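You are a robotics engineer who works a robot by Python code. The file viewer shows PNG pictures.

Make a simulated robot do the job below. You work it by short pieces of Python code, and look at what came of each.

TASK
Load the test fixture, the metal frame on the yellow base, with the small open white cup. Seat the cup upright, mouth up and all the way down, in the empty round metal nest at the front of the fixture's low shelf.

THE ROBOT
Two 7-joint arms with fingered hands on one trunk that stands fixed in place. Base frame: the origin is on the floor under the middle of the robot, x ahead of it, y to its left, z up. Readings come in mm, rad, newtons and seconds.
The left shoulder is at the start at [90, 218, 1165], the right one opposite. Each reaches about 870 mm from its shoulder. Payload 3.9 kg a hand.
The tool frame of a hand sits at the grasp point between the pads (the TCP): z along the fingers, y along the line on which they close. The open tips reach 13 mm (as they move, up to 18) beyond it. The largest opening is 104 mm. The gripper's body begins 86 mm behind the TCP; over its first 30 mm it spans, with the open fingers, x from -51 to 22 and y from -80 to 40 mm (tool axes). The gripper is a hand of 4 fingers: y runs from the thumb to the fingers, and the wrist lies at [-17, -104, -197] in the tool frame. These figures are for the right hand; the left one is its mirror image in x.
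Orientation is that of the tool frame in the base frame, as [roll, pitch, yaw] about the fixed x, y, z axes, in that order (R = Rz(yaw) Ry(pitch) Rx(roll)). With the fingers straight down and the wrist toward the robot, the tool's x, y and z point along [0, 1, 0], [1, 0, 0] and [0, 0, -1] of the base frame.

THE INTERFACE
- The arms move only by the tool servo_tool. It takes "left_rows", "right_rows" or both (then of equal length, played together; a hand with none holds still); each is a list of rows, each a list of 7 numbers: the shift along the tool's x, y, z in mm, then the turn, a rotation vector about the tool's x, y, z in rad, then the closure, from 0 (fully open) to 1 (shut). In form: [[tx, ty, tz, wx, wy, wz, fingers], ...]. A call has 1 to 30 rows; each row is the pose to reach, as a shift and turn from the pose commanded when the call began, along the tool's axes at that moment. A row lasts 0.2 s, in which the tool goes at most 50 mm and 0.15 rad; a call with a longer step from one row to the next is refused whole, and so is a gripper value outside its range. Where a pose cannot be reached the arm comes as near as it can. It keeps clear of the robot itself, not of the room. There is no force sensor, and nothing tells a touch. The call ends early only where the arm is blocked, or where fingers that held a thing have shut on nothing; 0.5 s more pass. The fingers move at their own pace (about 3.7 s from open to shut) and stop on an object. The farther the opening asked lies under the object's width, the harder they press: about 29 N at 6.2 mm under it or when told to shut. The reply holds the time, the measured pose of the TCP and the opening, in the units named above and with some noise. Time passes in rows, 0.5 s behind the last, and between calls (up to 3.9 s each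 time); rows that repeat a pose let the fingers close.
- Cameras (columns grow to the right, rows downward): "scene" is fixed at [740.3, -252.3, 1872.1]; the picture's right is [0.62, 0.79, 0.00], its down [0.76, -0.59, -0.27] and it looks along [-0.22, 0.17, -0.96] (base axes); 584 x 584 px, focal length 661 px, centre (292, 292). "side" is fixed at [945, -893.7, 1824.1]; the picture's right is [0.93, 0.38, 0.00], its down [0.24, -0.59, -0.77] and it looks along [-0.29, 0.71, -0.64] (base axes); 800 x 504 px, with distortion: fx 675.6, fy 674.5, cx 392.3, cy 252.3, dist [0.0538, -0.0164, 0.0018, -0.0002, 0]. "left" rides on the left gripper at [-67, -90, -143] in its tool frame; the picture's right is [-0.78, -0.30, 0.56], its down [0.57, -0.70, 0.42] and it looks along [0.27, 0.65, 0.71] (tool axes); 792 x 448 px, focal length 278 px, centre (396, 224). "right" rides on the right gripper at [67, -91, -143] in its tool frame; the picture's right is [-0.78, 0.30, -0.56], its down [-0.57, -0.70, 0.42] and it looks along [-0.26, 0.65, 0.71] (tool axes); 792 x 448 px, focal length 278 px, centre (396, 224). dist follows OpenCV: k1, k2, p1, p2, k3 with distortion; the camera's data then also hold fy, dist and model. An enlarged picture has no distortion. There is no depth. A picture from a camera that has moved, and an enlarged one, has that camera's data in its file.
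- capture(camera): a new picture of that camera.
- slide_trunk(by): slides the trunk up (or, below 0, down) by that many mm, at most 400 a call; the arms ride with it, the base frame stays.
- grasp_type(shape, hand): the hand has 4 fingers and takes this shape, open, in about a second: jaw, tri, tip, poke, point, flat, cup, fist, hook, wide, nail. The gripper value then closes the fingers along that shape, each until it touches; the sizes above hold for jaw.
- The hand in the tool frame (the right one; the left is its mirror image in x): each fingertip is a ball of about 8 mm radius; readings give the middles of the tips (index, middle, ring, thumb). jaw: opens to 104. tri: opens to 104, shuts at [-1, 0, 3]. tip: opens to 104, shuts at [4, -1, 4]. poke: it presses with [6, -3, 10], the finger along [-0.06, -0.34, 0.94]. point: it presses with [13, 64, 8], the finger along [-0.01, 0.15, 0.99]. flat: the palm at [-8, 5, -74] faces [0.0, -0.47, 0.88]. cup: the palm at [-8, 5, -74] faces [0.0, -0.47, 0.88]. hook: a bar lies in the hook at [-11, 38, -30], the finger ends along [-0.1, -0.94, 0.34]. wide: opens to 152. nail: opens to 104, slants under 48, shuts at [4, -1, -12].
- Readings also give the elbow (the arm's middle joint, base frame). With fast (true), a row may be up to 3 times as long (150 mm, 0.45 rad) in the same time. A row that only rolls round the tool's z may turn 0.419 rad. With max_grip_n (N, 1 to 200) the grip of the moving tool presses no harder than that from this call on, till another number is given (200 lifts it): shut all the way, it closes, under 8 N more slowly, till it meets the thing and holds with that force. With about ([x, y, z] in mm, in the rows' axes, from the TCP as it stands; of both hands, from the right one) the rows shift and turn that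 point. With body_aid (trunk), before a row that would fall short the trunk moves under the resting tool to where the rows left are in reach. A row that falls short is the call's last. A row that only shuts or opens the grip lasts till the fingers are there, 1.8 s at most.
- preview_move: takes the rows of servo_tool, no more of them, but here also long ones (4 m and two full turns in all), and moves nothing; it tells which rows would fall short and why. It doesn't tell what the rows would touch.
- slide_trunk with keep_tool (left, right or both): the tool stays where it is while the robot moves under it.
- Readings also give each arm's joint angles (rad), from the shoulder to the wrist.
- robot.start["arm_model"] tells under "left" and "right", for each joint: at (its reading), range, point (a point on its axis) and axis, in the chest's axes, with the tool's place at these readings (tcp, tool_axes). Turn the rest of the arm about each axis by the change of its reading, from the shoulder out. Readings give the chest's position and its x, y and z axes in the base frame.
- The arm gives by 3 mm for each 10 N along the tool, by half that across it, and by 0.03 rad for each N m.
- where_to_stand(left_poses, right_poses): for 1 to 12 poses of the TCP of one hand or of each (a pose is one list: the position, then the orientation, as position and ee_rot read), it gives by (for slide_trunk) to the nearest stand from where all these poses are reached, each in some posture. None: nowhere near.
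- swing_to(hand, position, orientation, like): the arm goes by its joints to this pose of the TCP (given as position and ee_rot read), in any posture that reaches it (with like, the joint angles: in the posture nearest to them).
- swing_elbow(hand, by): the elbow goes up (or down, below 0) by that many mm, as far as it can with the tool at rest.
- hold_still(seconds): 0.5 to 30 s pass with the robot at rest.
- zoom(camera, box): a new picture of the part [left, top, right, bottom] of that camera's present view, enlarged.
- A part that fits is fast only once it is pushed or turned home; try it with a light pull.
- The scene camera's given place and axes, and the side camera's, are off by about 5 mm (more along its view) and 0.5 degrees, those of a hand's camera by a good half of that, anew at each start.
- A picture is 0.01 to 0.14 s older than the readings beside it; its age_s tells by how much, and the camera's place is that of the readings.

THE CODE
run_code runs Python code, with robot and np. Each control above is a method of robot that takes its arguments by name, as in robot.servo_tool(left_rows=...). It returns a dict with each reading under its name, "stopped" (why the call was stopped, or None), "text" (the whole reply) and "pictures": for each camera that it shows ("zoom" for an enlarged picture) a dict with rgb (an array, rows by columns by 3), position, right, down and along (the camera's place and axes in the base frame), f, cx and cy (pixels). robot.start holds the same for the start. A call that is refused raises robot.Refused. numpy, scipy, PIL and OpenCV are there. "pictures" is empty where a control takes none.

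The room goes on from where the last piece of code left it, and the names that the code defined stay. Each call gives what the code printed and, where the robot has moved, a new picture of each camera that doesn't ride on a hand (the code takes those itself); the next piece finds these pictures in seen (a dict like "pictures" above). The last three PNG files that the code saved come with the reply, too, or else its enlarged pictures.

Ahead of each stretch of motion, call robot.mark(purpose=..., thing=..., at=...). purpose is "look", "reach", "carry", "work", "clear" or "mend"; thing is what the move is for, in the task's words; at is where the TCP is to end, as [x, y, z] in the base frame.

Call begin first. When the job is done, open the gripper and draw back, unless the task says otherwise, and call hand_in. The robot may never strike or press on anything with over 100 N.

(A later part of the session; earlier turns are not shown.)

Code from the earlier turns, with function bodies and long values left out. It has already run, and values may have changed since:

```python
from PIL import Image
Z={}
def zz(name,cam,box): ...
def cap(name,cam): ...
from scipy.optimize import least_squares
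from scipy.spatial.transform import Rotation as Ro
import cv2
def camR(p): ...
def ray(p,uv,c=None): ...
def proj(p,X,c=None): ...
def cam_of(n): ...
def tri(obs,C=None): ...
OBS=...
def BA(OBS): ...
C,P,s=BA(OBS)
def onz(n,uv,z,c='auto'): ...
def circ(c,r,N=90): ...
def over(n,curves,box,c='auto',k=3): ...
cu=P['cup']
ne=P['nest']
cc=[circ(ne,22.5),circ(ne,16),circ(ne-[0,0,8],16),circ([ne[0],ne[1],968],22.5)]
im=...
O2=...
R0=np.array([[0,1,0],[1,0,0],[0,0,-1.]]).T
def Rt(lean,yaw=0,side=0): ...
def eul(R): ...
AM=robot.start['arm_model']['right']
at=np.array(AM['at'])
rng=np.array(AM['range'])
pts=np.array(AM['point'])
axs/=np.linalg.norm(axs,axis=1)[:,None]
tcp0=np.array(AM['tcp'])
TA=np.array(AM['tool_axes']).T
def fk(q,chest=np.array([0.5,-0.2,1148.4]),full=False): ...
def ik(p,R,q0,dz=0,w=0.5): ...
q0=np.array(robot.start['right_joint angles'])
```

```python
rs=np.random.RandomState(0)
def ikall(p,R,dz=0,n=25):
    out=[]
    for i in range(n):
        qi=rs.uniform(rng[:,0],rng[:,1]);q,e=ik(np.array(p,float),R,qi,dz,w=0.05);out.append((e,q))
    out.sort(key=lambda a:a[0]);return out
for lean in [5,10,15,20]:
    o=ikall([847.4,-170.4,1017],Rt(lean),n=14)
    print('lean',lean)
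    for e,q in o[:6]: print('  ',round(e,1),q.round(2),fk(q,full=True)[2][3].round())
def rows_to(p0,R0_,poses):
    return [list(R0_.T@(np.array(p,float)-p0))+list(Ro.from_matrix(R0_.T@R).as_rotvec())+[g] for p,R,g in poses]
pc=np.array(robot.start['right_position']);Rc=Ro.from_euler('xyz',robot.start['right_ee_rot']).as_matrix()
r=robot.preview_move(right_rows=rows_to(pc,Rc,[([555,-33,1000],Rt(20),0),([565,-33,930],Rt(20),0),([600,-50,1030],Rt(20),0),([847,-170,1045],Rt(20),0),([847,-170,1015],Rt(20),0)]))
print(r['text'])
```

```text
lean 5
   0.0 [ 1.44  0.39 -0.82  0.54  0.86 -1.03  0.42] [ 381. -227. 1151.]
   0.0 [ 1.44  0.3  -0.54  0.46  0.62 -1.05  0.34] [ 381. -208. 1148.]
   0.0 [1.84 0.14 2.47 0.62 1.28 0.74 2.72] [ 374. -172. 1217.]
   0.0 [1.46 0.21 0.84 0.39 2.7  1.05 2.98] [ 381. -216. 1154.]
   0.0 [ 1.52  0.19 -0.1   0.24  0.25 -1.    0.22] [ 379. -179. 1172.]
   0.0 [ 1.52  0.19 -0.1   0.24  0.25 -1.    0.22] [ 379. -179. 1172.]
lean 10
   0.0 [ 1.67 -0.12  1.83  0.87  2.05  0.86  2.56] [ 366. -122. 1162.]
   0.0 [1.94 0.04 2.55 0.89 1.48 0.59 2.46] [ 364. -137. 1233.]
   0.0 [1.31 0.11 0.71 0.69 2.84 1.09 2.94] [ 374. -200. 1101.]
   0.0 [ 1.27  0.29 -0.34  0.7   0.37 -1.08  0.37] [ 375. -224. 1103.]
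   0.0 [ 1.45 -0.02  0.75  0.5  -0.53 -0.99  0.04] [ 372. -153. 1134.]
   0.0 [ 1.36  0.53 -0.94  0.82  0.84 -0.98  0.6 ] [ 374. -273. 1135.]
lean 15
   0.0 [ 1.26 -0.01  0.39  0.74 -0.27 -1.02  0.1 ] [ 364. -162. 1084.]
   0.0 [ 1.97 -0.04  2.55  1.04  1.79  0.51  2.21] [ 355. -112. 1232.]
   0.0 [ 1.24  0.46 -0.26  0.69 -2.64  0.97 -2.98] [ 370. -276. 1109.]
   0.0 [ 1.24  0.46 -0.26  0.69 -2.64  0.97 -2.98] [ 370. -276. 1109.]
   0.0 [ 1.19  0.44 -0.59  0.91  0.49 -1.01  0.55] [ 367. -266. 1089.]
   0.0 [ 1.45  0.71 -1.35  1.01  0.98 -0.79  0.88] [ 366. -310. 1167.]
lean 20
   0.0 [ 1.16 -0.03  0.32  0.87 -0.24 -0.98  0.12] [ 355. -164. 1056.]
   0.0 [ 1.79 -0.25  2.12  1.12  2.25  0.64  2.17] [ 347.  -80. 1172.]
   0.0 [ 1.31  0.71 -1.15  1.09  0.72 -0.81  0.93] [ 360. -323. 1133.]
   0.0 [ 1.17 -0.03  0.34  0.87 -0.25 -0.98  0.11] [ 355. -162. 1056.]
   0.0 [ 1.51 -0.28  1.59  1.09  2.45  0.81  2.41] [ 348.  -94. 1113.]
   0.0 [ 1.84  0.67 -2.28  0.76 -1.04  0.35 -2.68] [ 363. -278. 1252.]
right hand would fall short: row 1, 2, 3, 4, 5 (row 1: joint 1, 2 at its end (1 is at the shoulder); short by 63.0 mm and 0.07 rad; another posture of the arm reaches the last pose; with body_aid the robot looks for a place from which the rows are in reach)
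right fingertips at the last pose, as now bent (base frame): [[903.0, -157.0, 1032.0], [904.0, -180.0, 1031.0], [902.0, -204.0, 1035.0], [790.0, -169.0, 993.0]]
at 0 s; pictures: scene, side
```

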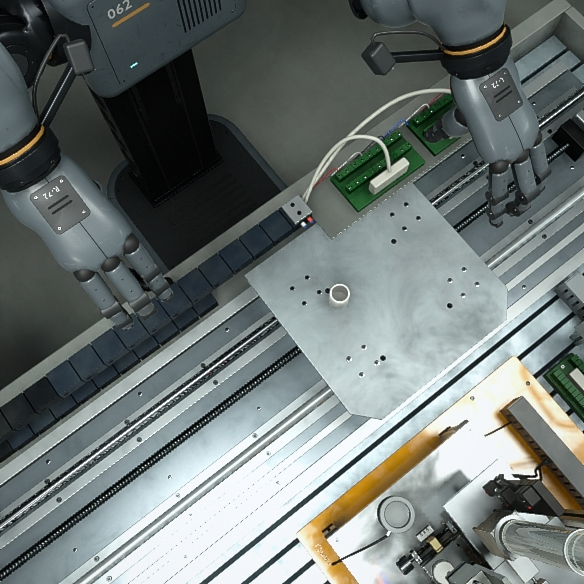

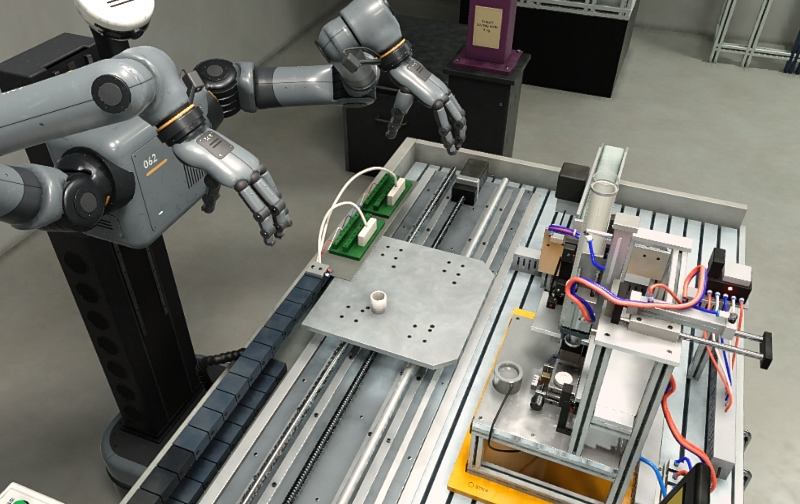

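```python
qa=np.array([1.36,0.53,-0.94,0.82,0.84,-0.98,0.6]);qb=np.array([1.36,0.53,-0.94,0.7,-2.3,0.98,-2.54])
for lean in [6,8,10,12,15]:
    for nm,qq in (('a',qa),('b',qb)):
        q,e=ik(np.array([847.4,-170.4,1015]),Rt(lean),qq,w=0.3)
        q2,e2=ik(np.array([565,-33,930]),Rt(lean),q,w=0.3)
        print(lean,nm,q.round(2),round(e,1),'| cup',q2.round(2),round(e2,1),fk(q2,full=True)[2][3].round())
    r=robot.preview_move(right_rows=rows_to(pc,Rc,[([847.4,-170.4,1015],Rt(lean),0)]))
    print('    ',r['text'].split('\n')[0])
```

```text
6 a [ 1.43  0.46 -0.94  0.64  0.93 -1.    0.5 ] 0.0 | cup [ 0.83  0.68 -0.97  2.08  0.38 -1.59  1.27] 0.0 [ 302. -355. 1014.]
6 b [ 1.58  0.54 -1.38  0.34 -1.57  0.85 -2.98] 8.4 | cup [ 1.5   0.95 -1.39  1.87 -2.23  1.23 -1.74] 0.0 [ 338. -366. 1199.]
     right hand would fall short: row 1 (row 1: joint 1, 2 at its end (1 is at the shoulder); short by 222.0 mm and 0.035 rad; another posture of the arm reaches the last pose; with body_aid the robot looks for a place from which the rows are in reach)
8 a [ 1.39  0.5  -0.94  0.74  0.89 -0.99  0.56] 0.0 | cup [ 0.82  0.69 -0.98  2.09  0.33 -1.58  1.29] 0.0 [ 300. -357. 1013.]
8 b [ 1.57  0.55 -1.38  0.35 -1.57  0.82 -2.98] 3.0 | cup [ 1.48  0.95 -1.38  1.9  -2.28  1.24 -1.72] 0.0 [ 338. -369. 1195.]
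     right hand would fall short: row 1 (row 1: joint 1, 2 at its end (1 is at the shoulder); short by 218.0 mm and 0.052 rad; another posture of the arm reaches the last pose; with body_aid the robot looks for a place from which the rows are in reach)
10 a [ 1.35  0.53 -0.94  0.82  0.84 -0.98  0.61] 0.0 | cup [ 0.81  0.7  -1.    2.1   0.29 -1.56  1.3 ] 0.0 [ 297. -359. 1011.]
10 b [ 1.44  0.53 -0.78  0.43 -2.14  0.9  -2.98] 0.0 | cup [ 1.01  0.83 -0.88  1.95 -2.56  1.47 -1.98] 0.0 [ 320. -376. 1078.]
     right hand would fall short: row 1 (row 1: joint 1, 2 at its end (1 is at the shoulder); short by 213.0 mm and 0.087 rad; another posture of the arm reaches the last pose; with body_aid the robot looks for a place from which the rows are in reach)
12 a [ 1.32  0.56 -0.94  0.88  0.8  -0.96  0.65] 0.0 | cup [ 0.8   0.7  -1.01  2.11  0.24 -1.55  1.31] 0.0 [ 294. -361. 1009.]
12 b [ 1.41  0.57 -0.81  0.52 -2.15  0.88 -2.92] 0.0 | cup [ 1.01  0.83 -0.89  1.97 -2.59  1.46 -1.96] 0.0 [ 319. -378. 1078.]
     right hand would fall short: row 1 (row 1: joint 1, 2 at its end (1 is at the shoulder); short by 208.0 mm and 0.087 rad; another posture of the arm reaches the last pose; with body_aid the robot looks for a place from which the rows are in reach)
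15 a [ 1.28  0.59 -0.93  0.96  0.73 -0.93  0.71] 0.0 | cup [ 0.78  0.7  -1.02  2.12  0.16 -1.53  1.32] 0.0 [ 289. -363. 1003.]
15 b [ 1.37  0.61 -0.83  0.63 -2.18  0.84 -2.84] 0.0 | cup [ 1.    0.84 -0.91  2.01 -2.65  1.45 -1.92] 0.0 [ 317. -381. 1078.]
     right hand would fall short: row 1 (row 1: joint 1, 2 at its end (1 is at the shoulder); short by 203.0 mm and 0.122 rad; another posture of the arm reaches the last pose; with body_aid the robot looks for a place from which the rows are in reach)
at 0 s; pictures: scene, side
```

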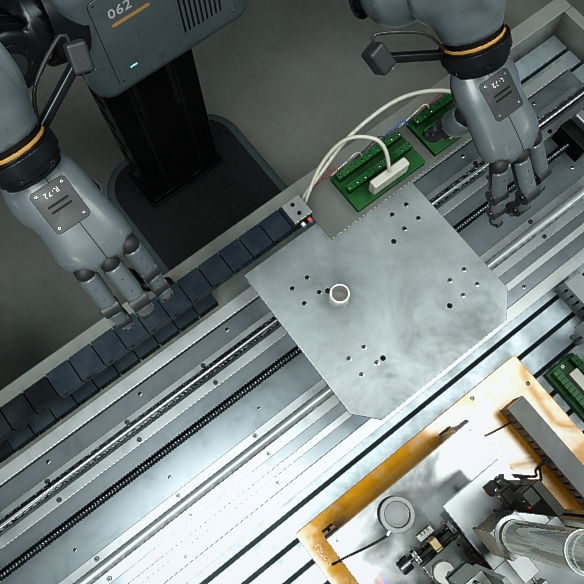

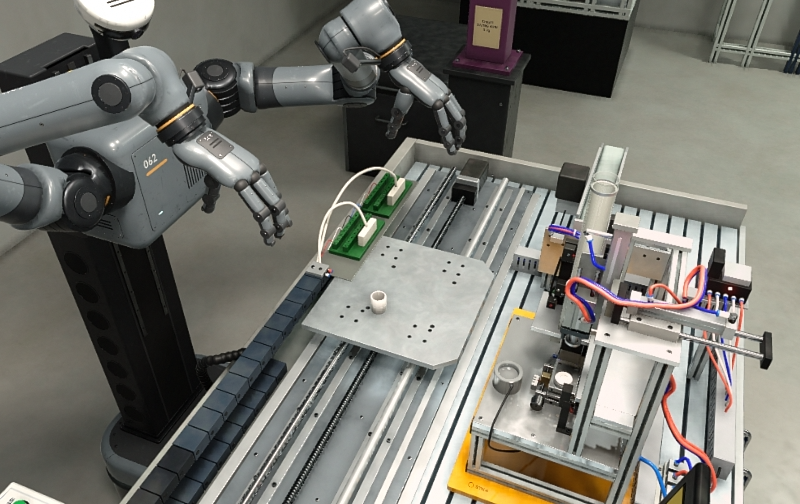

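```python
pre=np.array([550,-40,1030.])
for nm,qq in (('a',np.array([0.9,0.7,-1,2.1,0.4,-1.6,1.3])),('b',np.array([1.2,0.9,-1.1,1.95,-2.4,1.4,-1.85])),('b2',np.array([1.5,0.95,-1.39,1.87,-2.23,1.23,-1.74]))):
    q1,e=ik(pre,Rt(12),qq,w=0.3);print(nm,q1.round(2),e)
    for s_ in np.linspace(0,1,7):
        p,R,J=fk(q0+(q1-q0)*s_,full=True);print('   ',p.round(),R[:,2].round(2),R[:,1].round(2),J[3].round(),J[5].round())
for yaw in [-10,0,10,20]:
  for lean in [10,12,14]:
    for z in (1015,1045):
        q,e=ik(np.array([847.4,-170.4,z]),Rt(lean,yaw),np.array([1.5,0.6,-1.2,0.6,-1.9,0.9,-2.6]),w=0.3);print(yaw,lean,z,q.round(2),round(e,1))
```

```text
a [ 0.96  0.75 -0.87  2.23  0.47 -1.73  1.29] 0.00010373140000658261
    [ 460. -254. 1247.] [-0.  0. -1.] [ 1. -0. -0.] [  77. -441. 1341.] [ 356. -271. 1444.]
    [ 513. -177. 1313.] [ 0.21  0.85 -0.48] [ 0.95 -0.3  -0.12] [  91. -482. 1281.] [ 369. -322. 1404.]
    [ 559. -197. 1403.] [0.37 0.77 0.51] [ 0.81 -0.   -0.59] [ 123. -502. 1217.] [ 394. -338. 1353.]
    [ 620. -263. 1392.] [ 0.66 -0.04  0.75] [ 0.56  0.7  -0.45] [ 168. -500. 1157.] [ 423. -315. 1300.]
    [ 668. -256. 1271.] [ 0.87 -0.48  0.05] [0.46 0.86 0.23] [ 221. -474. 1108.] [ 446. -253. 1255.]
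    [ 648. -154. 1129.] [ 0.66 -0.27 -0.7 ] [0.74 0.44 0.52] [ 274. -427. 1074.] [ 445. -162. 1222.]
    [ 550.  -40. 1030.] [ 0.21  0.   -0.98] [ 0.98 -0.    0.21] [ 319. -363. 1055.] [ 407.  -57. 1201.]
b [ 1.33  1.   -0.96  2.01 -2.28  1.5  -1.9 ] 9.667885877947575e-05
    [ 460. -254. 1247.] [-0.  0. -1.] [ 1. -0. -0.] [  77. -441. 1341.] [ 356. -271. 1444.]
    [ 476. -302. 1209.] [ 0.01  0.09 -1.  ] [ 0.99 -0.15 -0.  ] [  85. -477. 1291.] [ 368. -320. 1403.]
    [ 499. -309. 1157.] [ 0.01  0.14 -0.99] [ 0.97 -0.22 -0.03] [ 114. -497. 1242.] [ 392. -330. 1352.]
    [ 525. -276. 1107.] [-0.    0.16 -0.99] [ 0.97 -0.24 -0.04] [ 161. -498. 1201.] [ 420. -299. 1302.]
    [ 547. -211. 1068.] [ 0.01  0.13 -0.99] [ 0.98 -0.2  -0.01] [ 218. -480. 1174.] [ 439. -233. 1262.]
    [ 556. -129. 1043.] [ 0.08  0.07 -0.99] [ 0.99 -0.12  0.07] [ 275. -443. 1166.] [ 436. -147. 1230.]
    [ 550.  -40. 1030.] [ 0.21  0.   -0.98] [ 0.98 -0.    0.21] [ 325. -389. 1174.] [ 407.  -57. 1200.]
b2 [ 1.63  1.08 -1.29  2.   -2.14  1.33 -1.77] 9.908385171295872e-05
    [ 460. -254. 1247.] [-0.  0. -1.] [ 1. -0. -0.] [  77. -441. 1341.] [ 356. -271. 1444.]
    [ 479. -300. 1214.] [ 0.03  0.12 -0.99] [ 0.99 -0.17  0.01] [  82. -476. 1294.] [ 367. -322. 1406.]
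    [ 505. -301. 1167.] [ 0.04  0.21 -0.98] [ 0.97 -0.25 -0.02] [ 112. -495. 1249.] [ 393. -331. 1357.]
    [ 533. -258. 1120.] [ 0.03  0.24 -0.97] [ 0.97 -0.26 -0.04] [ 161. -495. 1217.] [ 422. -294. 1310.]
    [ 551. -188. 1082.] [ 0.03  0.21 -0.98] [ 0.98 -0.21 -0.01] [ 219. -476. 1205.] [ 439. -223. 1271.]
    [ 556. -109. 1053.] [ 0.09  0.12 -0.99] [ 0.99 -0.13  0.07] [ 274. -438. 1214.] [ 434. -136. 1238.]
    [ 550.  -40. 1030.] [ 0.21  0.   -0.98] [ 0.98 -0.    0.21] [ 316. -385. 1243.] [ 407.  -57. 1200.]
-10 10 1015 [ 1.56  0.53 -1.22  0.4  -1.94  0.89 -2.68] 0.0
-10 10 1045 [ 1.6   0.53 -1.2   0.37 -1.92  0.92 -2.71] 0.0
-10 12 1015 [ 1.55  0.58 -1.24  0.5  -1.97  0.87 -2.6 ] 0.0
-10 12 1045 [ 1.59  0.58 -1.22  0.47 -1.95  0.91 -2.64] 0.0
-10 14 1015 [ 1.54  0.61 -1.26  0.57 -2.01  0.85 -2.54] 0.0
-10 14 1045 [ 1.58  0.62 -1.24  0.56 -1.99  0.89 -2.57] 0.0
0 10 1015 [ 1.51  0.56 -1.13  0.41 -1.83  0.83 -2.95] 0.0
0 10 1045 [ 1.56  0.56 -1.11  0.38 -1.82  0.88 -2.98] 0.0
0 12 1015 [ 1.49  0.61 -1.15  0.5  -1.85  0.8  -2.89] 0.0
0 12 1045 [ 1.54  0.61 -1.14  0.48 -1.84  0.85 -2.91] 0.0
0 14 1015 [ 1.48  0.65 -1.17  0.58 -1.88  0.77 -2.83] 0.0
0 14 1045 [ 1.52  0.65 -1.15  0.56 -1.86  0.82 -2.85] 0.0
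10 10 1015 [ 1.53  0.72 -1.39  0.65 -1.57  0.73 -2.98] 25.0
10 10 1045 [ 1.57  0.73 -1.37  0.65 -1.57  0.77 -2.98] 26.8
10 12 1015 [ 1.52  0.73 -1.39  0.66 -1.57  0.69 -2.98] 20.7
10 12 1045 [ 1.56  0.74 -1.37  0.67 -1.57  0.73 -2.98] 22.4
10 14 1015 [ 1.51  0.74 -1.39  0.68 -1.57  0.65 -2.98] 16.6
10 14 1045 [ 1.55  0.76 -1.38  0.68 -1.57  0.7  -2.98] 18.2
20 10 1015 [ 1.52  0.81 -1.42  0.83 -1.57  0.66 -2.98] 58.9
20 10 1045 [ 1.55  0.83 -1.4   0.83 -1.57  0.71 -2.98] 60.8
20 12 1015 [ 1.51  0.83 -1.42  0.84 -1.57  0.62 -2.98] 55.3
20 12 1045 [ 1.55  0.84 -1.4   0.85 -1.57  0.67 -2.98] 57.1
20 14 1015 [ 1.5   0.84 -1.43  0.86 -1.57  0.58 -2.98] 51.8
20 14 1045 [ 1.54  0.85 -1.4   0.86 -1.57  0.63 -2.98] 53.5
at 0 s; pictures: none, as the robot has not moved
```

```python
O2={'post top':dict(nest_r=(676,60),fix_l=(440,32),fix_side=(388,297)),
'knob':dict(nest_r=(513,214),nest_l=(368,80),nest_side=(583,412)),
'press head':dict(fix_r=(467,192),fix_l=(366,18)),
'tube fit':dict(fix_r=(527,147),fix_side=(417,178)),
'top plate corner':dict(fix_r=(622,167),fix_side=(435,219)),
}
for k,o in O2.items():
    X,e=tri(o,C);print(k,X.round(1),e)
zz('up_r','right',[340,0,470,130]);zz('up_side','side',[530,250,670,400]);zz('up_scene','scene',[390,474,500,584])
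Rg=Rt(12,-10)
for t in ([-35,60,0],[-51,75,-40],[25,75,-40],[25,60,-90],[-51,60,-90],[25,40,-129]): print(t,(np.array([847,-170,1015])+Rg@t).round())
```

```text
post top [ 939.5 -214.4 1054.3] [1.36, 1.47, 0.38]
knob [ 901.6 -200.   981.9] [0.24, 0.51, 0.31]
press head [ 935.1 -169.1 1100.6] [0.45, 0.45]
tube fit [ 938.6 -188.6 1165.4] [0.47, 0.47]
top plate corner [ 957.5 -262.2 1201. ] [0.43, 0.43]
up_r (448, 792, 3) {'position': array([ 369.4, -187.7, 1392.1]), 'right': array([ 0.2987, -0.7753,  0.5565]), 'down': array([-0.7007, -0.5741, -0.4237]), 'along': array([ 0.6479, -0.2634, -0.7147]), 'f': 956.6, 'cx': 365.0, 'cy': 771.9, 'age_s': 0.055}
up_side (506, 800, 3) {'position': array([ 945. , -893.7, 1824.1]), 'right': array([0.925 , 0.3799, 0.    ]), 'down': array([ 0.2428, -0.5913, -0.769 ]), 'along': array([-0.2921,  0.7114, -0.6392]), 'f': 2284.0, 'cx': -297.2, 'cy': 8.4, 'age_s': 0.085}
up_scene (584, 584, 3) {'position': array([ 740.3, -252.3, 1872.1]), 'right': array([0.6177, 0.7864, 0.    ]), 'down': array([ 0.7562, -0.594 , -0.2744]), 'along': array([-0.2158,  0.1695, -0.9616]), 'f': 3509.7, 'cx': -520.3, 'cy': -966.3, 'age_s': 0.065}
[-35, 60, 0] [ 899. -215. 1027.]
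[-51, 75, -40] [ 902. -232. 1070.]
[25, 75, -40] [ 915. -157. 1070.]
[25, 60, -90] [ 891. -152. 1116.]
[-51, 60, -90] [ 878. -227. 1116.]
[25, 40, -129] [ 863. -148. 1149.]
at 0 s; pictures: up_r.png, up_side.png, up_scene.png
```

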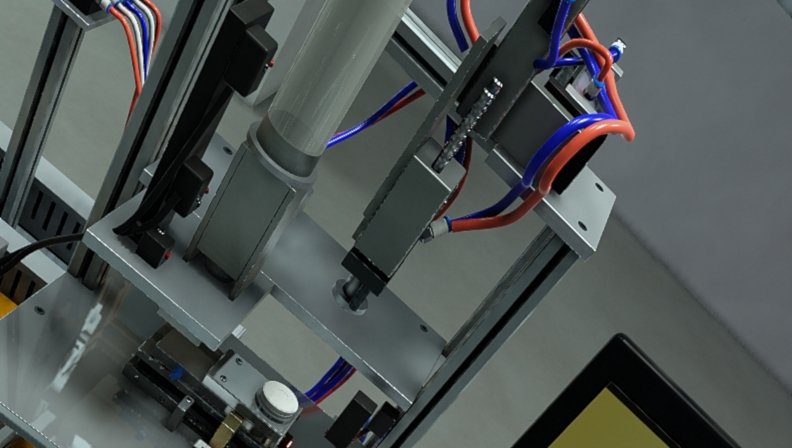

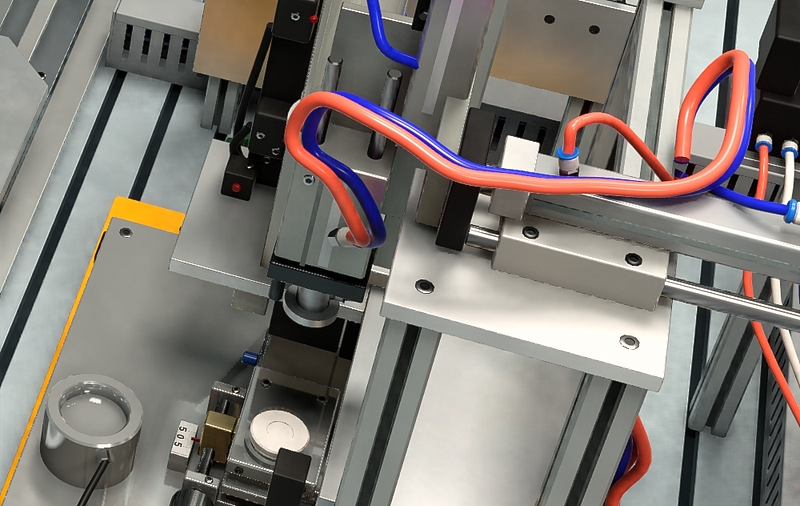

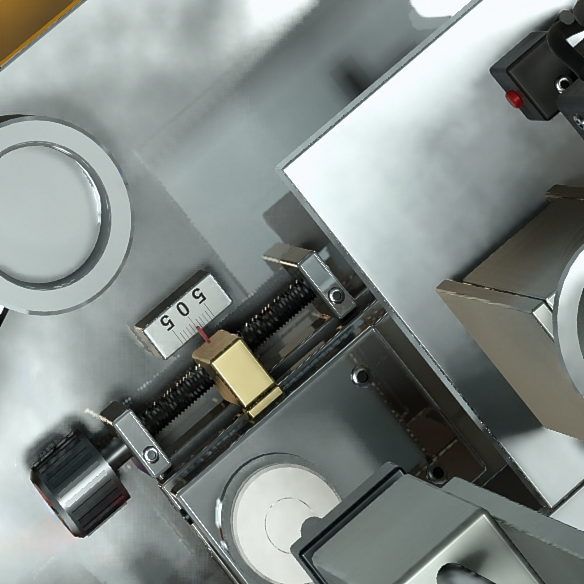

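```python
Rg=Rt(12,-10)
pre=np.array([556,-34,1010.])
q1,e=ik(pre,Rg,np.array([1.3,0.95,-1.15,1.95,-2.3,1.45,-1.8]),w=0.3);print(q1,e)
robot.mark(purpose='reach',thing='small open white cup',at=[565,-32,929])
r=robot.grasp_type(shape='tri',hand='right');print(r['right_fingertips'],r['right_finger_gap'])
r=robot.swing_to(hand='right',position=pre.tolist(),orientation=eul(Rg),like=q1.tolist());print(r['text'])
last=r
cap('r1','right')
```

```text
[ 1.4185  0.908  -1.0933  1.9474 -2.3234  1.6008 -1.6994] 0.0001098705240610473
[[11.0, 58.6, 3.0], [-10.5, 59.9, 3.5], [-29.9, -7.1, -51.1], [-0.3, -60.5, 1.4]] 104.0
time: 3.9
left_position: [597.7, 103.3, 1210.9]
left_ee_rot: [3.141, -0.002, 1.57]
left_finger_gap: 103.6
left_shape: jaw
left_fingertips: [[-11.7, 59.2, 2.9], [11.5, 60.1, 3.8], [34.3, 61.3, 0.1], [0.5, -60.7, 1.3]]
left_joint angles: [1.36, 0.777, -0.559, 1.799, 1.021, -1.932, 0.976]
left_elbow: [355.4, 341.6, 1170.0]
right_position: [555.8, -34.8, 1008.2]
right_ee_rot: [2.934, 0.0, 1.398]
right_finger_gap: 103.6
right_shape: tri
right_fingertips: [[11.0, 58.6, 3.0], [-10.5, 59.9, 3.5], [-29.2, -7.6, -54.0], [-0.3, -60.5, 1.4]]
right_joint angles: [1.431, 0.913, -1.11, 1.946, -2.314, 1.588, -1.693]
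right_elbow: [341.0, -364.3, 1189.8]
trunk travel left (down, up): [-602.0, 338.0]
chest position: [0.5, -0.4, 1148.6]
chest axes: [[1.0, -0.0001, -0.0002], [0.0001, 1.0, 0.0003], [0.0002, -0.0003, 1.0]]
r1 (448, 792, 3) {'position': array([ 450.5,   50.9, 1130.7]), 'right': array([ 0.0393, -0.7945,  0.6059]), 'down': array([-0.6893, -0.4606, -0.5592]), 'along': array([ 0.7235, -0.3956, -0.5658]), 'f': 277.6, 'cx': 396.0, 'cy': 224.0, 'age_s': 0.039}
at 4 s; pictures: scene, side, r1.png
```

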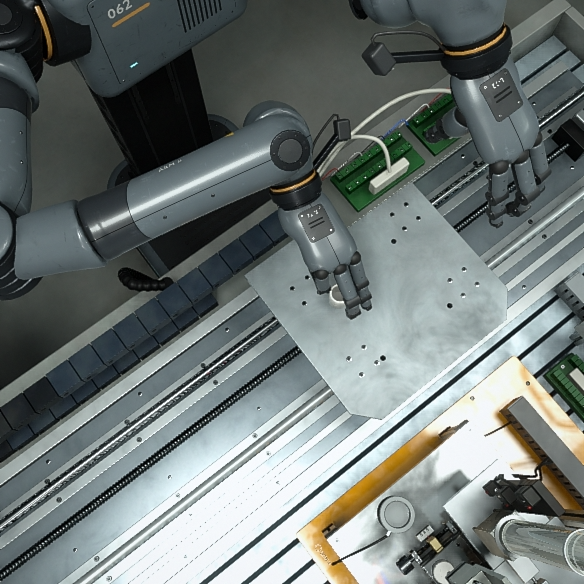

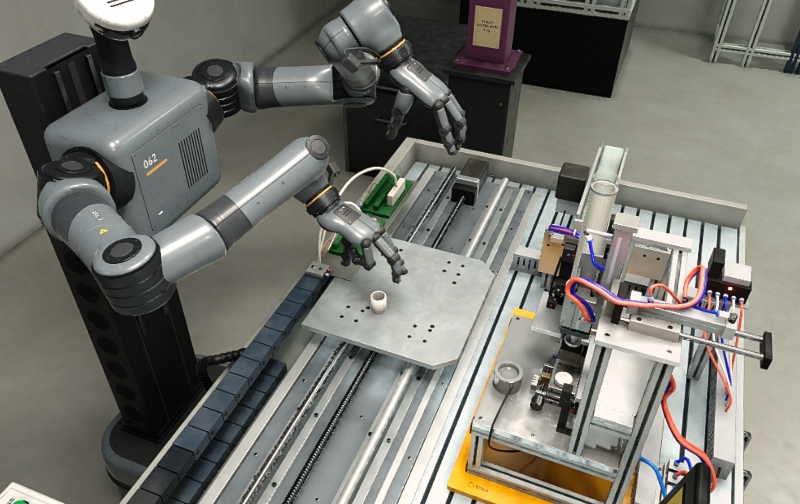

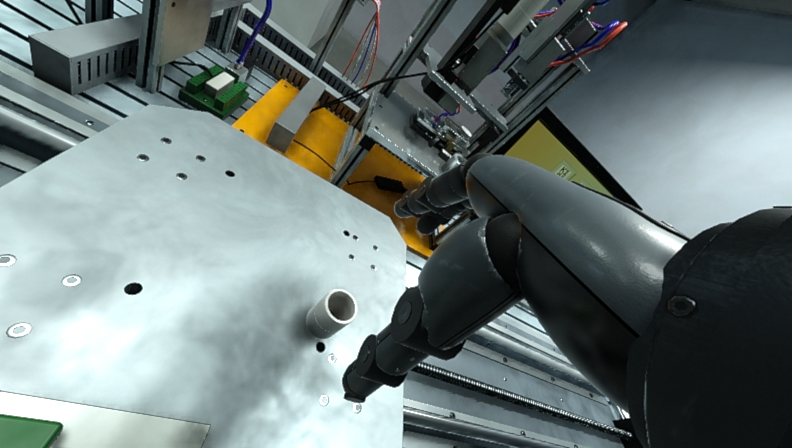

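```python
p=zz('cup1_r','right',[260,220,440,420])
for k in ['A','B','C','E','F','G','H','cup']: print(k,proj(p,P[k],C[2]).round(1))
pc=np.array(last['right_position']);Rc=Ro.from_euler('xyz',last['right_ee_rot']).as_matrix()
for lean in (10,12):
    R_=Rt(lean,-10)
    r=robot.preview_move(right_rows=rows_to(pre,Rg,[([565,-33,929],R_,0),([565,-33,960],R_,0),([680,-100,1035],R_,0),([850,-170,1040],R_,0),([850,-170,1010],R_,0)]))
    print(r['text'])
p=zz('cup1b_r','right',[290,275,380,370])
im=over('cup1b_r',[circ(cu,15),circ(cu,12.5),circ([cu[0],cu[1],904],15)],[230,40,530,440],k=2);Image.fromarray(im).save('o1.png')
```

```text
cup1_r (448, 792, 3) {'position': array([ 450.5,   50.9, 1130.7]), 'right': array([ 0.0393, -0.7945,  0.6059]), 'down': array([-0.6893, -0.4606, -0.5592]), 'along': array([ 0.7235, -0.3956, -0.5658]), 'f': 621.8, 'cx': 499.0, 'cy': 9.0, 'age_s': 0.039}
A [324.6 286. ]
B [350.8 310.9]
C [417.4 330.6]
E [384.7  30.6]
F [405.1  40.1]
G [396.2  84.1]
H [445.2 107.1]
cup [372.  193.7]
every row is in reach
right fingertips at the last pose, as now bent (base frame): [[910.0, -168.0, 1017.0], [907.0, -191.0, 1016.0], [829.0, -197.0, 1062.0], [792.0, -160.0, 999.0]]
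every row is in reach
right fingertips at the last pose, as now bent (base frame): [[910.0, -168.0, 1019.0], [907.0, -191.0, 1019.0], [827.0, -196.0, 1061.0], [792.0, -160.0, 997.0]]
cup1b_r (448, 792, 3) {'position': array([ 450.5,   50.9, 1130.7]), 'right': array([ 0.0393, -0.7945,  0.6059]), 'down': array([-0.6893, -0.4606, -0.5592]), 'along': array([ 0.7235, -0.3956, -0.5658]), 'f': 1309.0, 'cx': 683.7, 'cy': -240.5, 'age_s': 0.039}
at 4 s; pictures: scene, side, cup1_r.png, cup1b_r.png, o1.png
```

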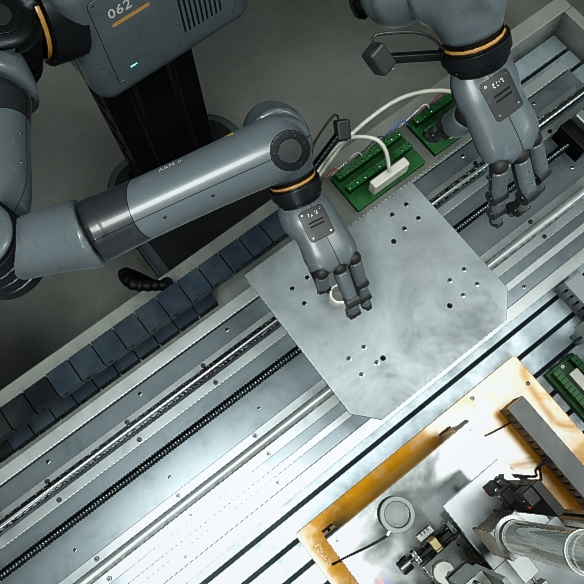

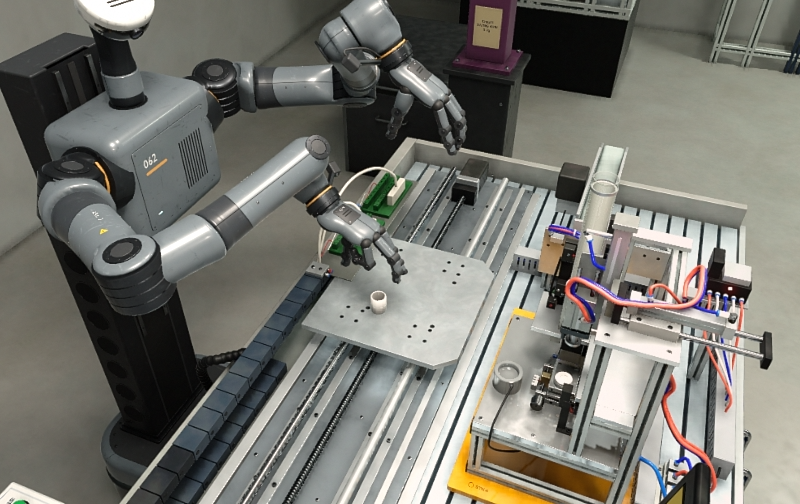

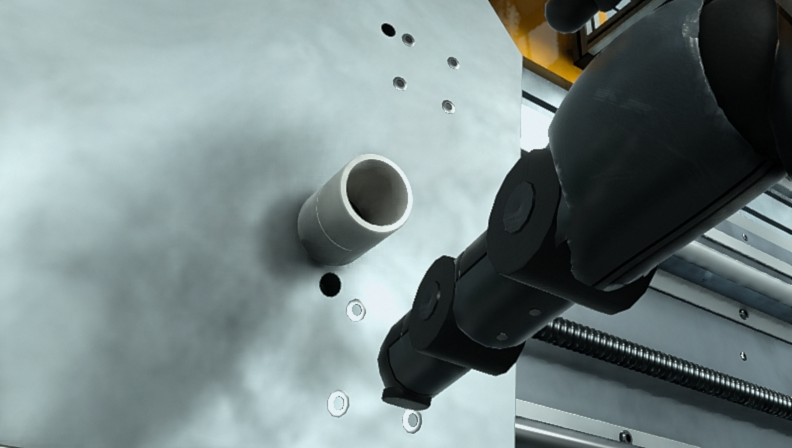

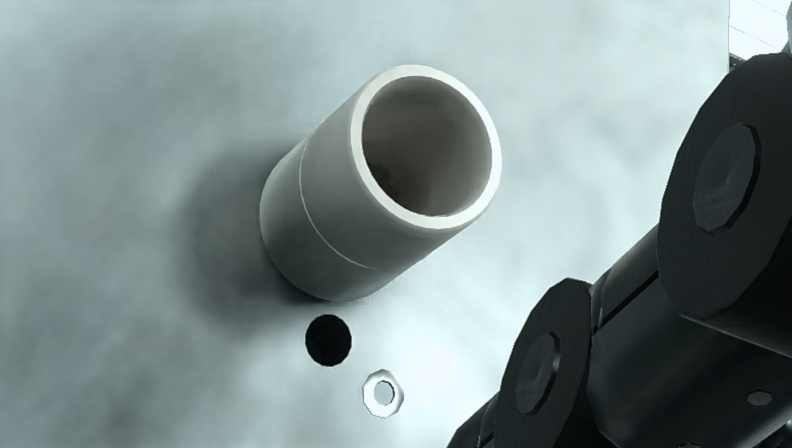

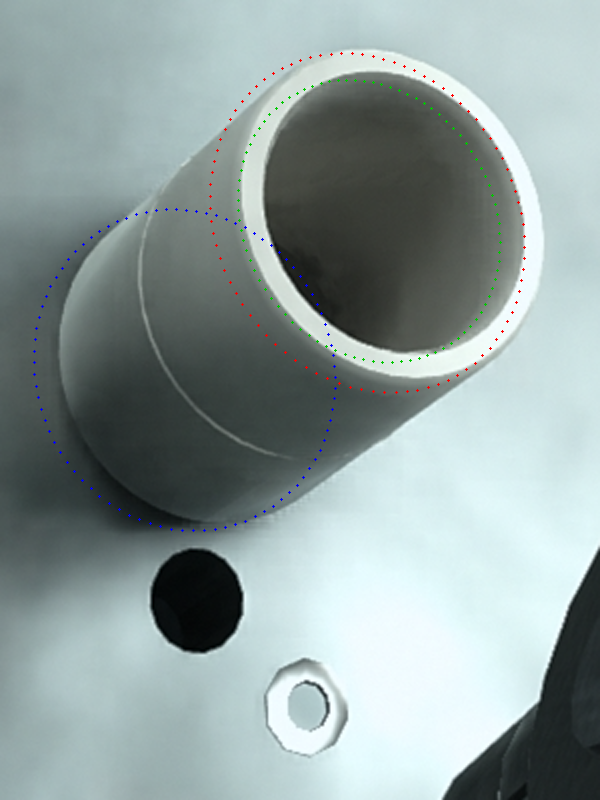

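```python
for k,uv in dict(E=(388,30),F=(408,39.5),G=(400,83.5),H=(448.5,106.5)).items(): OBS[k]['cup1_r']=uv
for k,uv in dict(A=(328.5,340),B=(384,393),cup=(426.5,145.5)).items(): OBS[k]['cup1b_r']=uv
OBS['D']=dict(cup_scene=(52.5,164.5),cup_side=(199,282.5),cup1_r=(338.5,403))
C,P,s=BA(OBS);print(C,s.cost)
for k in P: print(k,P[k].round(1),tri(OBS[k],C)[1])
zz('h_side','side',[330,210,430,320])
```

```text
[[-0.7801 -3.9697 -6.7381  0.0048 -0.0067 -0.0101]
 [-1.1831 -0.7059  4.5036  0.0035  0.0019  0.0004]
 [ 0.7531  0.7049 -0.4974  0.0011  0.0012  0.0039]
 [ 0.0299 -1.1402  4.4192  0.0001  0.0039 -0.0003]] 21.424196189634667
A [543.6 -37.8 906.6] [0.11, 0.03, 0.04, 0.12, 0.06]
B [537.6 -49.8 907.1] [0.1, 0.02, 0.14, 0.09, 0.07]
C [537.7 -78.8 907.1] [0.11, 0.15, 0.02, 0.03]
E [675.6 -37.4 906.4] [0.13, 0.11, 0.18, 0.06]
F [675.6 -49.4 906.9] [0.2, 0.12, 0.35, 0.13]
G [645.6 -49.6 906.9] [0.11, 0.1, 0.4, 0.23]
H [645.6 -78.6 907.1] [0.11, 0.16, 0.25, 0.08]
cup [564.5 -33.6 941.5] [0.11, 0.18, 0.21, 0.25, 0.07]
nest [ 846.2 -171.1 1000.2] [0.16, 0.23, 0.51, 0.55]
S1 [ 827.9 -250.7  970.3] [0.09, 0.17, 0.39, 0.25]
S2 [826.9 -20.9 969.9] [0.6, 0.36, 0.6, 0.41]
S3 [ 904.9 -183.7  990.9] [0.05, 0.17, 0.06, 0.19]
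S4 [ 904.7 -125.7  991. ] [0.16, 0.4, 0.34]
D [507.6 -49.8 907. ] [0.06, 0.07, 0.03]
h_side (506, 800, 3) {'position': array([ 945. , -893.7, 1824.1]), 'right': array([0.925 , 0.3799, 0.    ]), 'down': array([ 0.2428, -0.5913, -0.769 ]), 'along': array([-0.2921,  0.7114, -0.6392]), 'f': 3101.3, 'cx': 456.2, 'cy': 194.5, 'age_s': 0.069}
at 4 s; pictures: h_side.png
```

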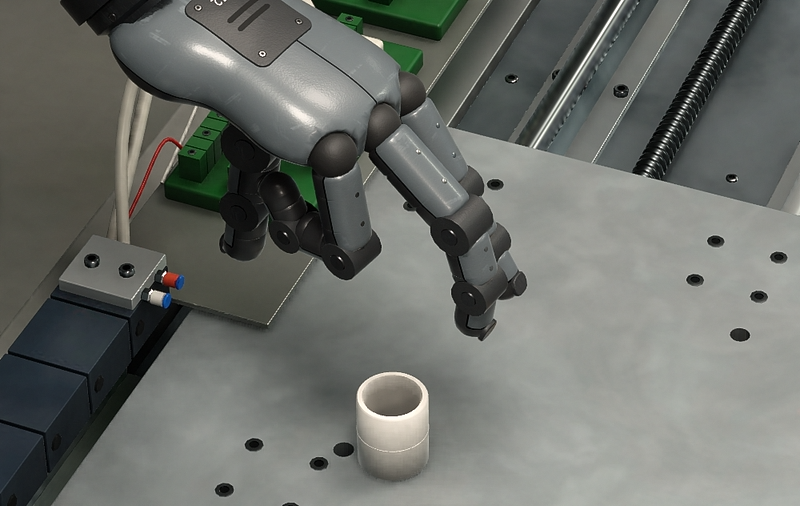

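```python
from scipy.spatial.transform import Slerp
def pose(r): return np.array(r['right_position']),Ro.from_euler('xyz',r['right_ee_rot']).as_matrix()
def show(r):
    for k in ['stopped','time','right_position','right_ee_rot','right_finger_gap','right_fingertips','right_joint angles','chest position']: print(k,r[k])
    p,R=pose(r);print('tips',(p+np.array(r['right_fingertips'])@R.T).round(1).tolist())
cmd=[pre.copy(),Rg.copy(),0.0]
def play(poses,**kw):
    global cmd,last
    rows=[[float(v) for v in row] for row in rows_to(cmd[0],cmd[1],poses)]
    r=robot.servo_tool(right_rows=rows,**kw);last=r
    cmd=[np.array(poses[-1][0],float),poses[-1][1],poses[-1][2]];show(r);print('cmd',cmd[0],np.round(eul(cmd[1]),3));return r
def line(p1,R1,g1,n,start=None):
    p0,R0_,g0=start or cmd;sl=Slerp([0,1],Ro.from_matrix([R0_,R1]));out=[]
    for i in range(1,n+1):
        t=i/n;s_=t*t*(3-2*t);out.append((p0+(np.array(p1,float)-p0)*s_,sl(s_).as_matrix(),g0+(g1-g0)*t))
    return out
cu=P['cup'];ne=P['nest']
Rg=Rt(10,-10)
tg=np.array([cu[0]-1.4,cu[1]+1.0,939.5])
robot.mark(purpose='reach',thing='small open white cup',at=tg.tolist())
r=play(line(tg,Rg,0.52,10))
zz('g_side','side',[335,255,425,335]);zz('g_r','right',[310,190,470,370]);zz('g_l','left',[560,250,720,400])
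```

```text
stopped None
time 6.4
right_position [563.7, -32.2, 939.3]
right_ee_rot [2.963, -0.004, 1.402]
right_finger_gap 47.0
right_fingertips [[10.2, 32.1, 4.0], [-10.7, 31.6, 4.1], [-29.2, -7.6, -54.0], [-0.6, -33.2, 2.1]]
right_joint angles [1.344, 0.866, -1.199, 1.904, -2.414, 1.499, -1.641]
chest position [0.5, -0.1, 1148.6]
tips [[597.3, -27.6, 941.1], [593.3, -48.1, 940.8], [541.9, -58.3, 991.0], [531.8, -27.3, 931.3]]
cmd [563.0763 -32.6338 939.5   ] [2.967 0.    1.396]
g_side (506, 800, 3) {'position': array([ 945. , -893.7, 1824.1]), 'right': array([0.925 , 0.3799, 0.    ]), 'down': array([ 0.2428, -0.5913, -0.769 ]), 'along': array([-0.2921,  0.7114, -0.6392]), 'f': 4267.8, 'cx': 477.6, 'cy': -17.0, 'age_s': 0.079}
g_r (448, 792, 3) {'position': array([ 461.6,   51.6, 1063.4]), 'right': array([ 0.0568, -0.8   ,  0.5973]), 'down': array([-0.7049, -0.4558, -0.5435]), 'along': array([ 0.7071, -0.3901, -0.5898]), 'f': 690.9, 'cx': 410.9, 'cy': 84.6, 'age_s': 0.049}
g_l (448, 792, 3) {'position': array([ 507. ,   36.8, 1353.7]), 'right': array([-0.2959, -0.7762, -0.5568]), 'down': array([-0.702 ,  0.572 , -0.4243]), 'along': array([ 0.6478,  0.2652, -0.7141]), 'f': 829.0, 'cx': -332.7, 'cy': -77.7, 'age_s': 0.029}
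at 6 s; pictures: scene, side, g_side.png, g_r.png, g_l.png
```

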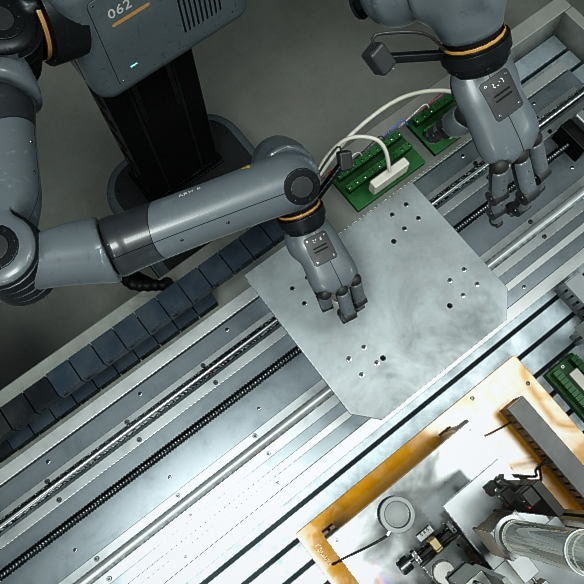

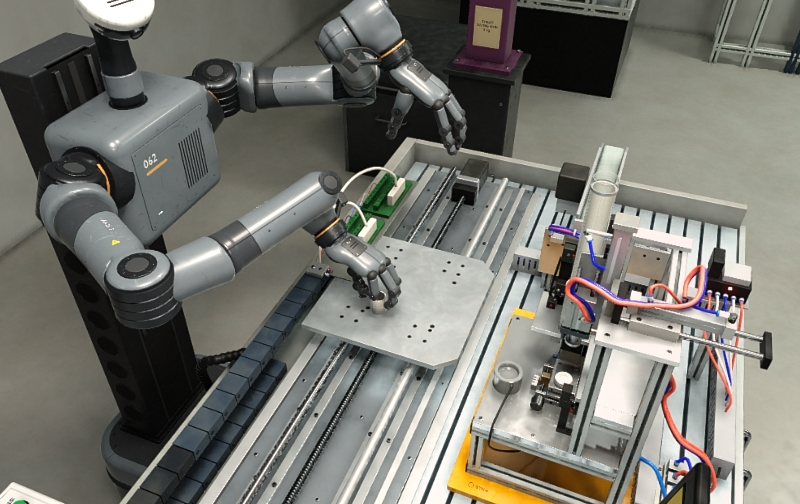

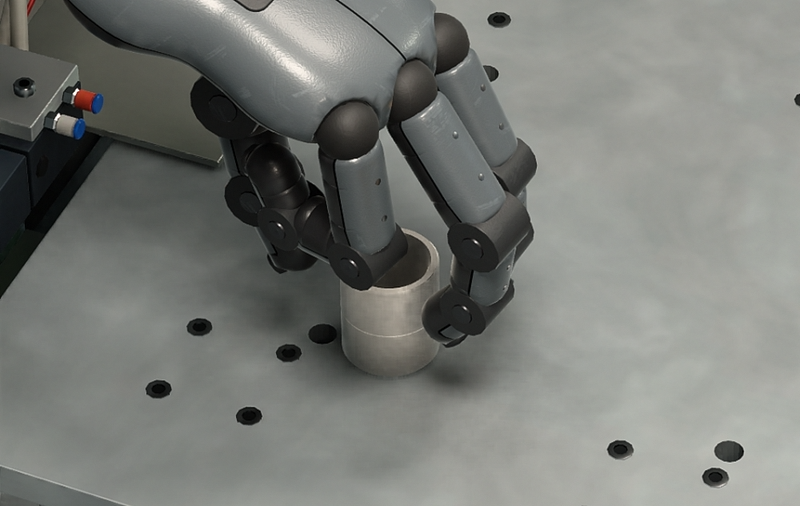

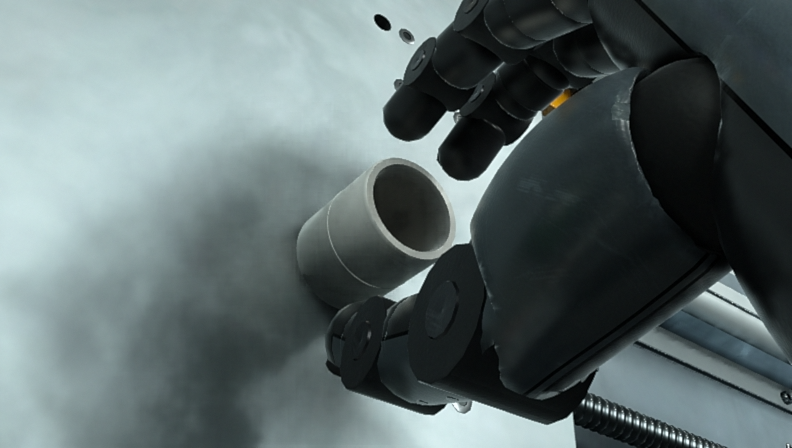

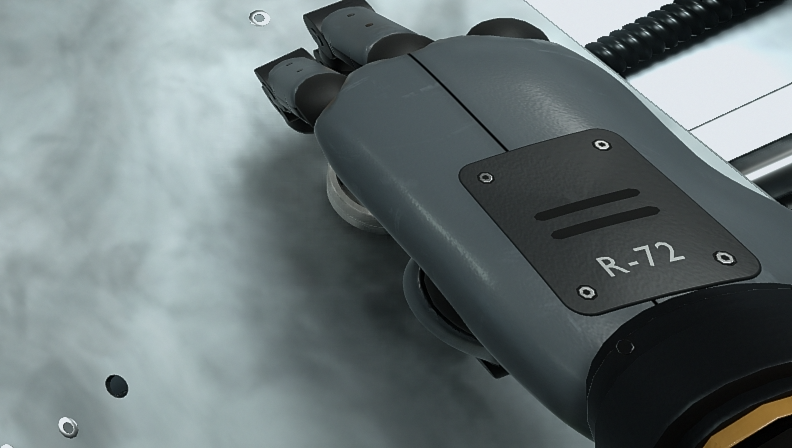

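```python
OBS['cup']['g_r']=(411.5,208);OBS['E']['g_r']=(382,22);OBS['F']['g_r']=(406.5,36)
C,P,s=BA(OBS);print(C,s.cost)
for k in ['A','cup','nest']: print(k,P[k].round(1),tri(OBS[k],C)[1])
cu=P['cup'];ne=P['nest']
def ball(n,c,r,N=40):
    o=ray(Z[n],(0,0),C[cam_of(n)])[0];d=(c-o)/np.linalg.norm(c-o);a=np.cross(d,[0,0,1.]);a/=np.linalg.norm(a);b=np.cross(d,a);t=np.linspace(0,2*np.pi,N)
    return c+r*(np.outer(np.cos(t),a)+np.outer(np.sin(t),b))
p_,R_=pose(last);T=p_+np.array(last['right_fingertips'])@R_.T
ims=[]
for n,b in (('g_side',[240,120,540,420]),('g_r',[270,80,570,380])):
    ims.append(over(n,[circ(cu,15),circ(cu-[0,0,35],15)]+[ball(n,T[i],8) for i in (0,1,3)],b,k=2))
Image.fromarray(np.hstack(ims)).save('o1.png')
print('cup in tool',R_.T@(cu-[0,0,7]-p_))
```

```text
[[-0.7041 -3.9617 -6.7634  0.005  -0.0068 -0.0099]
 [-1.174  -0.6668  4.4023  0.0035  0.0019  0.0008]
 [ 0.5974  0.8779 -0.4965  0.0011  0.0011  0.0042]
 [-0.0249 -1.034   4.4925 -0.0001  0.0041 -0.0001]] 22.047183894398334
A [543.4 -37.6 906.4] [0.11, 0.03, 0.04, 0.12, 0.06]
cup [564.4 -33.5 941.3] [0.13, 0.16, 0.2, 0.28, 0.05, 0.16]
nest [ 846.2 -171.  1000. ] [0.16, 0.23, 0.5, 0.55]
cup in tool [-1.1843 -0.0283  5.1066]
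at 6 s; pictures: o1.png
```

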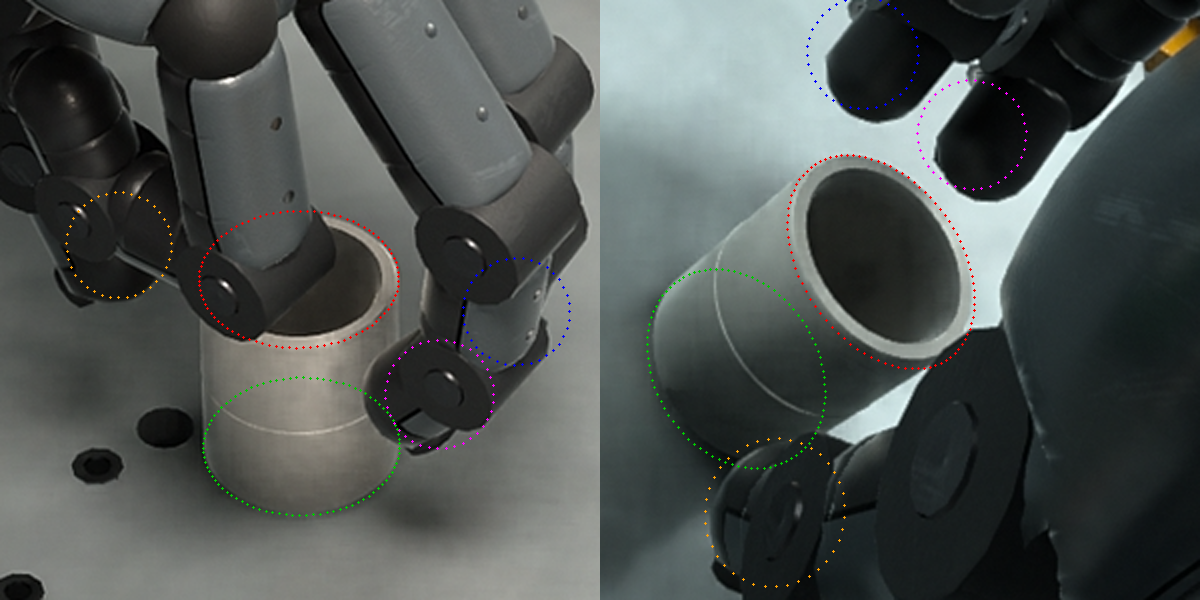

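```python
tg2=cmd[0]+np.array([0.0,-0.4,-5.0])
robot.mark(purpose='reach',thing='small open white cup',at=tg2.tolist())
ps=line(tg2,Rg,0.58,3)
ps+=[(tg2,Rg,g) for g in (0.62,0.66,0.70,1.0)]
r=play(ps,max_grip_n=10)
zz('g2_side','side',[335,255,425,335]);zz('g2_r','right',[340,230,440,330])
ims=[]
for n,b in (('g2_side',[240,60,540,500]),('g2_r',[190,4,570,444])):
    ims.append(over(n,[circ(cu,15),circ(cu-[0,0,35],15),circ(cu,12.5)],b,k=2))
Image.fromarray(np.hstack(ims)).save('o1.png')
```

```text
stopped None
time 9.5
right_position [562.4, -34.0, 935.1]
right_ee_rot [2.963, -0.004, 1.4]
right_finger_gap 24.9
right_fingertips [[9.3, 22.0, 4.0], [-11.2, 17.4, 2.9], [-31.1, -6.9, -58.2], [-1.2, -20.5, 3.2]]
right_joint angles [1.337, 0.867, -1.204, 1.908, -2.421, 1.496, -1.635]
chest position [0.5, -0.1, 1148.6]
tips [[586.0, -28.6, 935.1], [577.9, -48.0, 935.3], [540.2, -62.0, 991.0], [542.9, -31.8, 928.3]]
cmd [563.0763 -33.0338 934.5   ] [2.967 0.    1.396]
g2_side (506, 800, 3) {'position': array([ 945. , -893.7, 1824.1]), 'right': array([0.925 , 0.3799, 0.    ]), 'down': array([ 0.2428, -0.5913, -0.769 ]), 'along': array([-0.2921,  0.7114, -0.6392]), 'f': 4267.8, 'cx': 477.6, 'cy': -17.0, 'age_s': 0.104}
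g2_r (448, 792, 3) {'position': array([ 462. ,   51.4, 1059.6]), 'right': array([ 0.0555, -0.7988,  0.599 ]), 'down': array([-0.7037, -0.4569, -0.5441]), 'along': array([ 0.7083, -0.3913, -0.5875]), 'f': 1243.6, 'cx': 422.9, 'cy': -26.9, 'age_s': 0.041}
at 10 s; pictures: scene, side, g2_side.png, g2_r.png, o1.png
```

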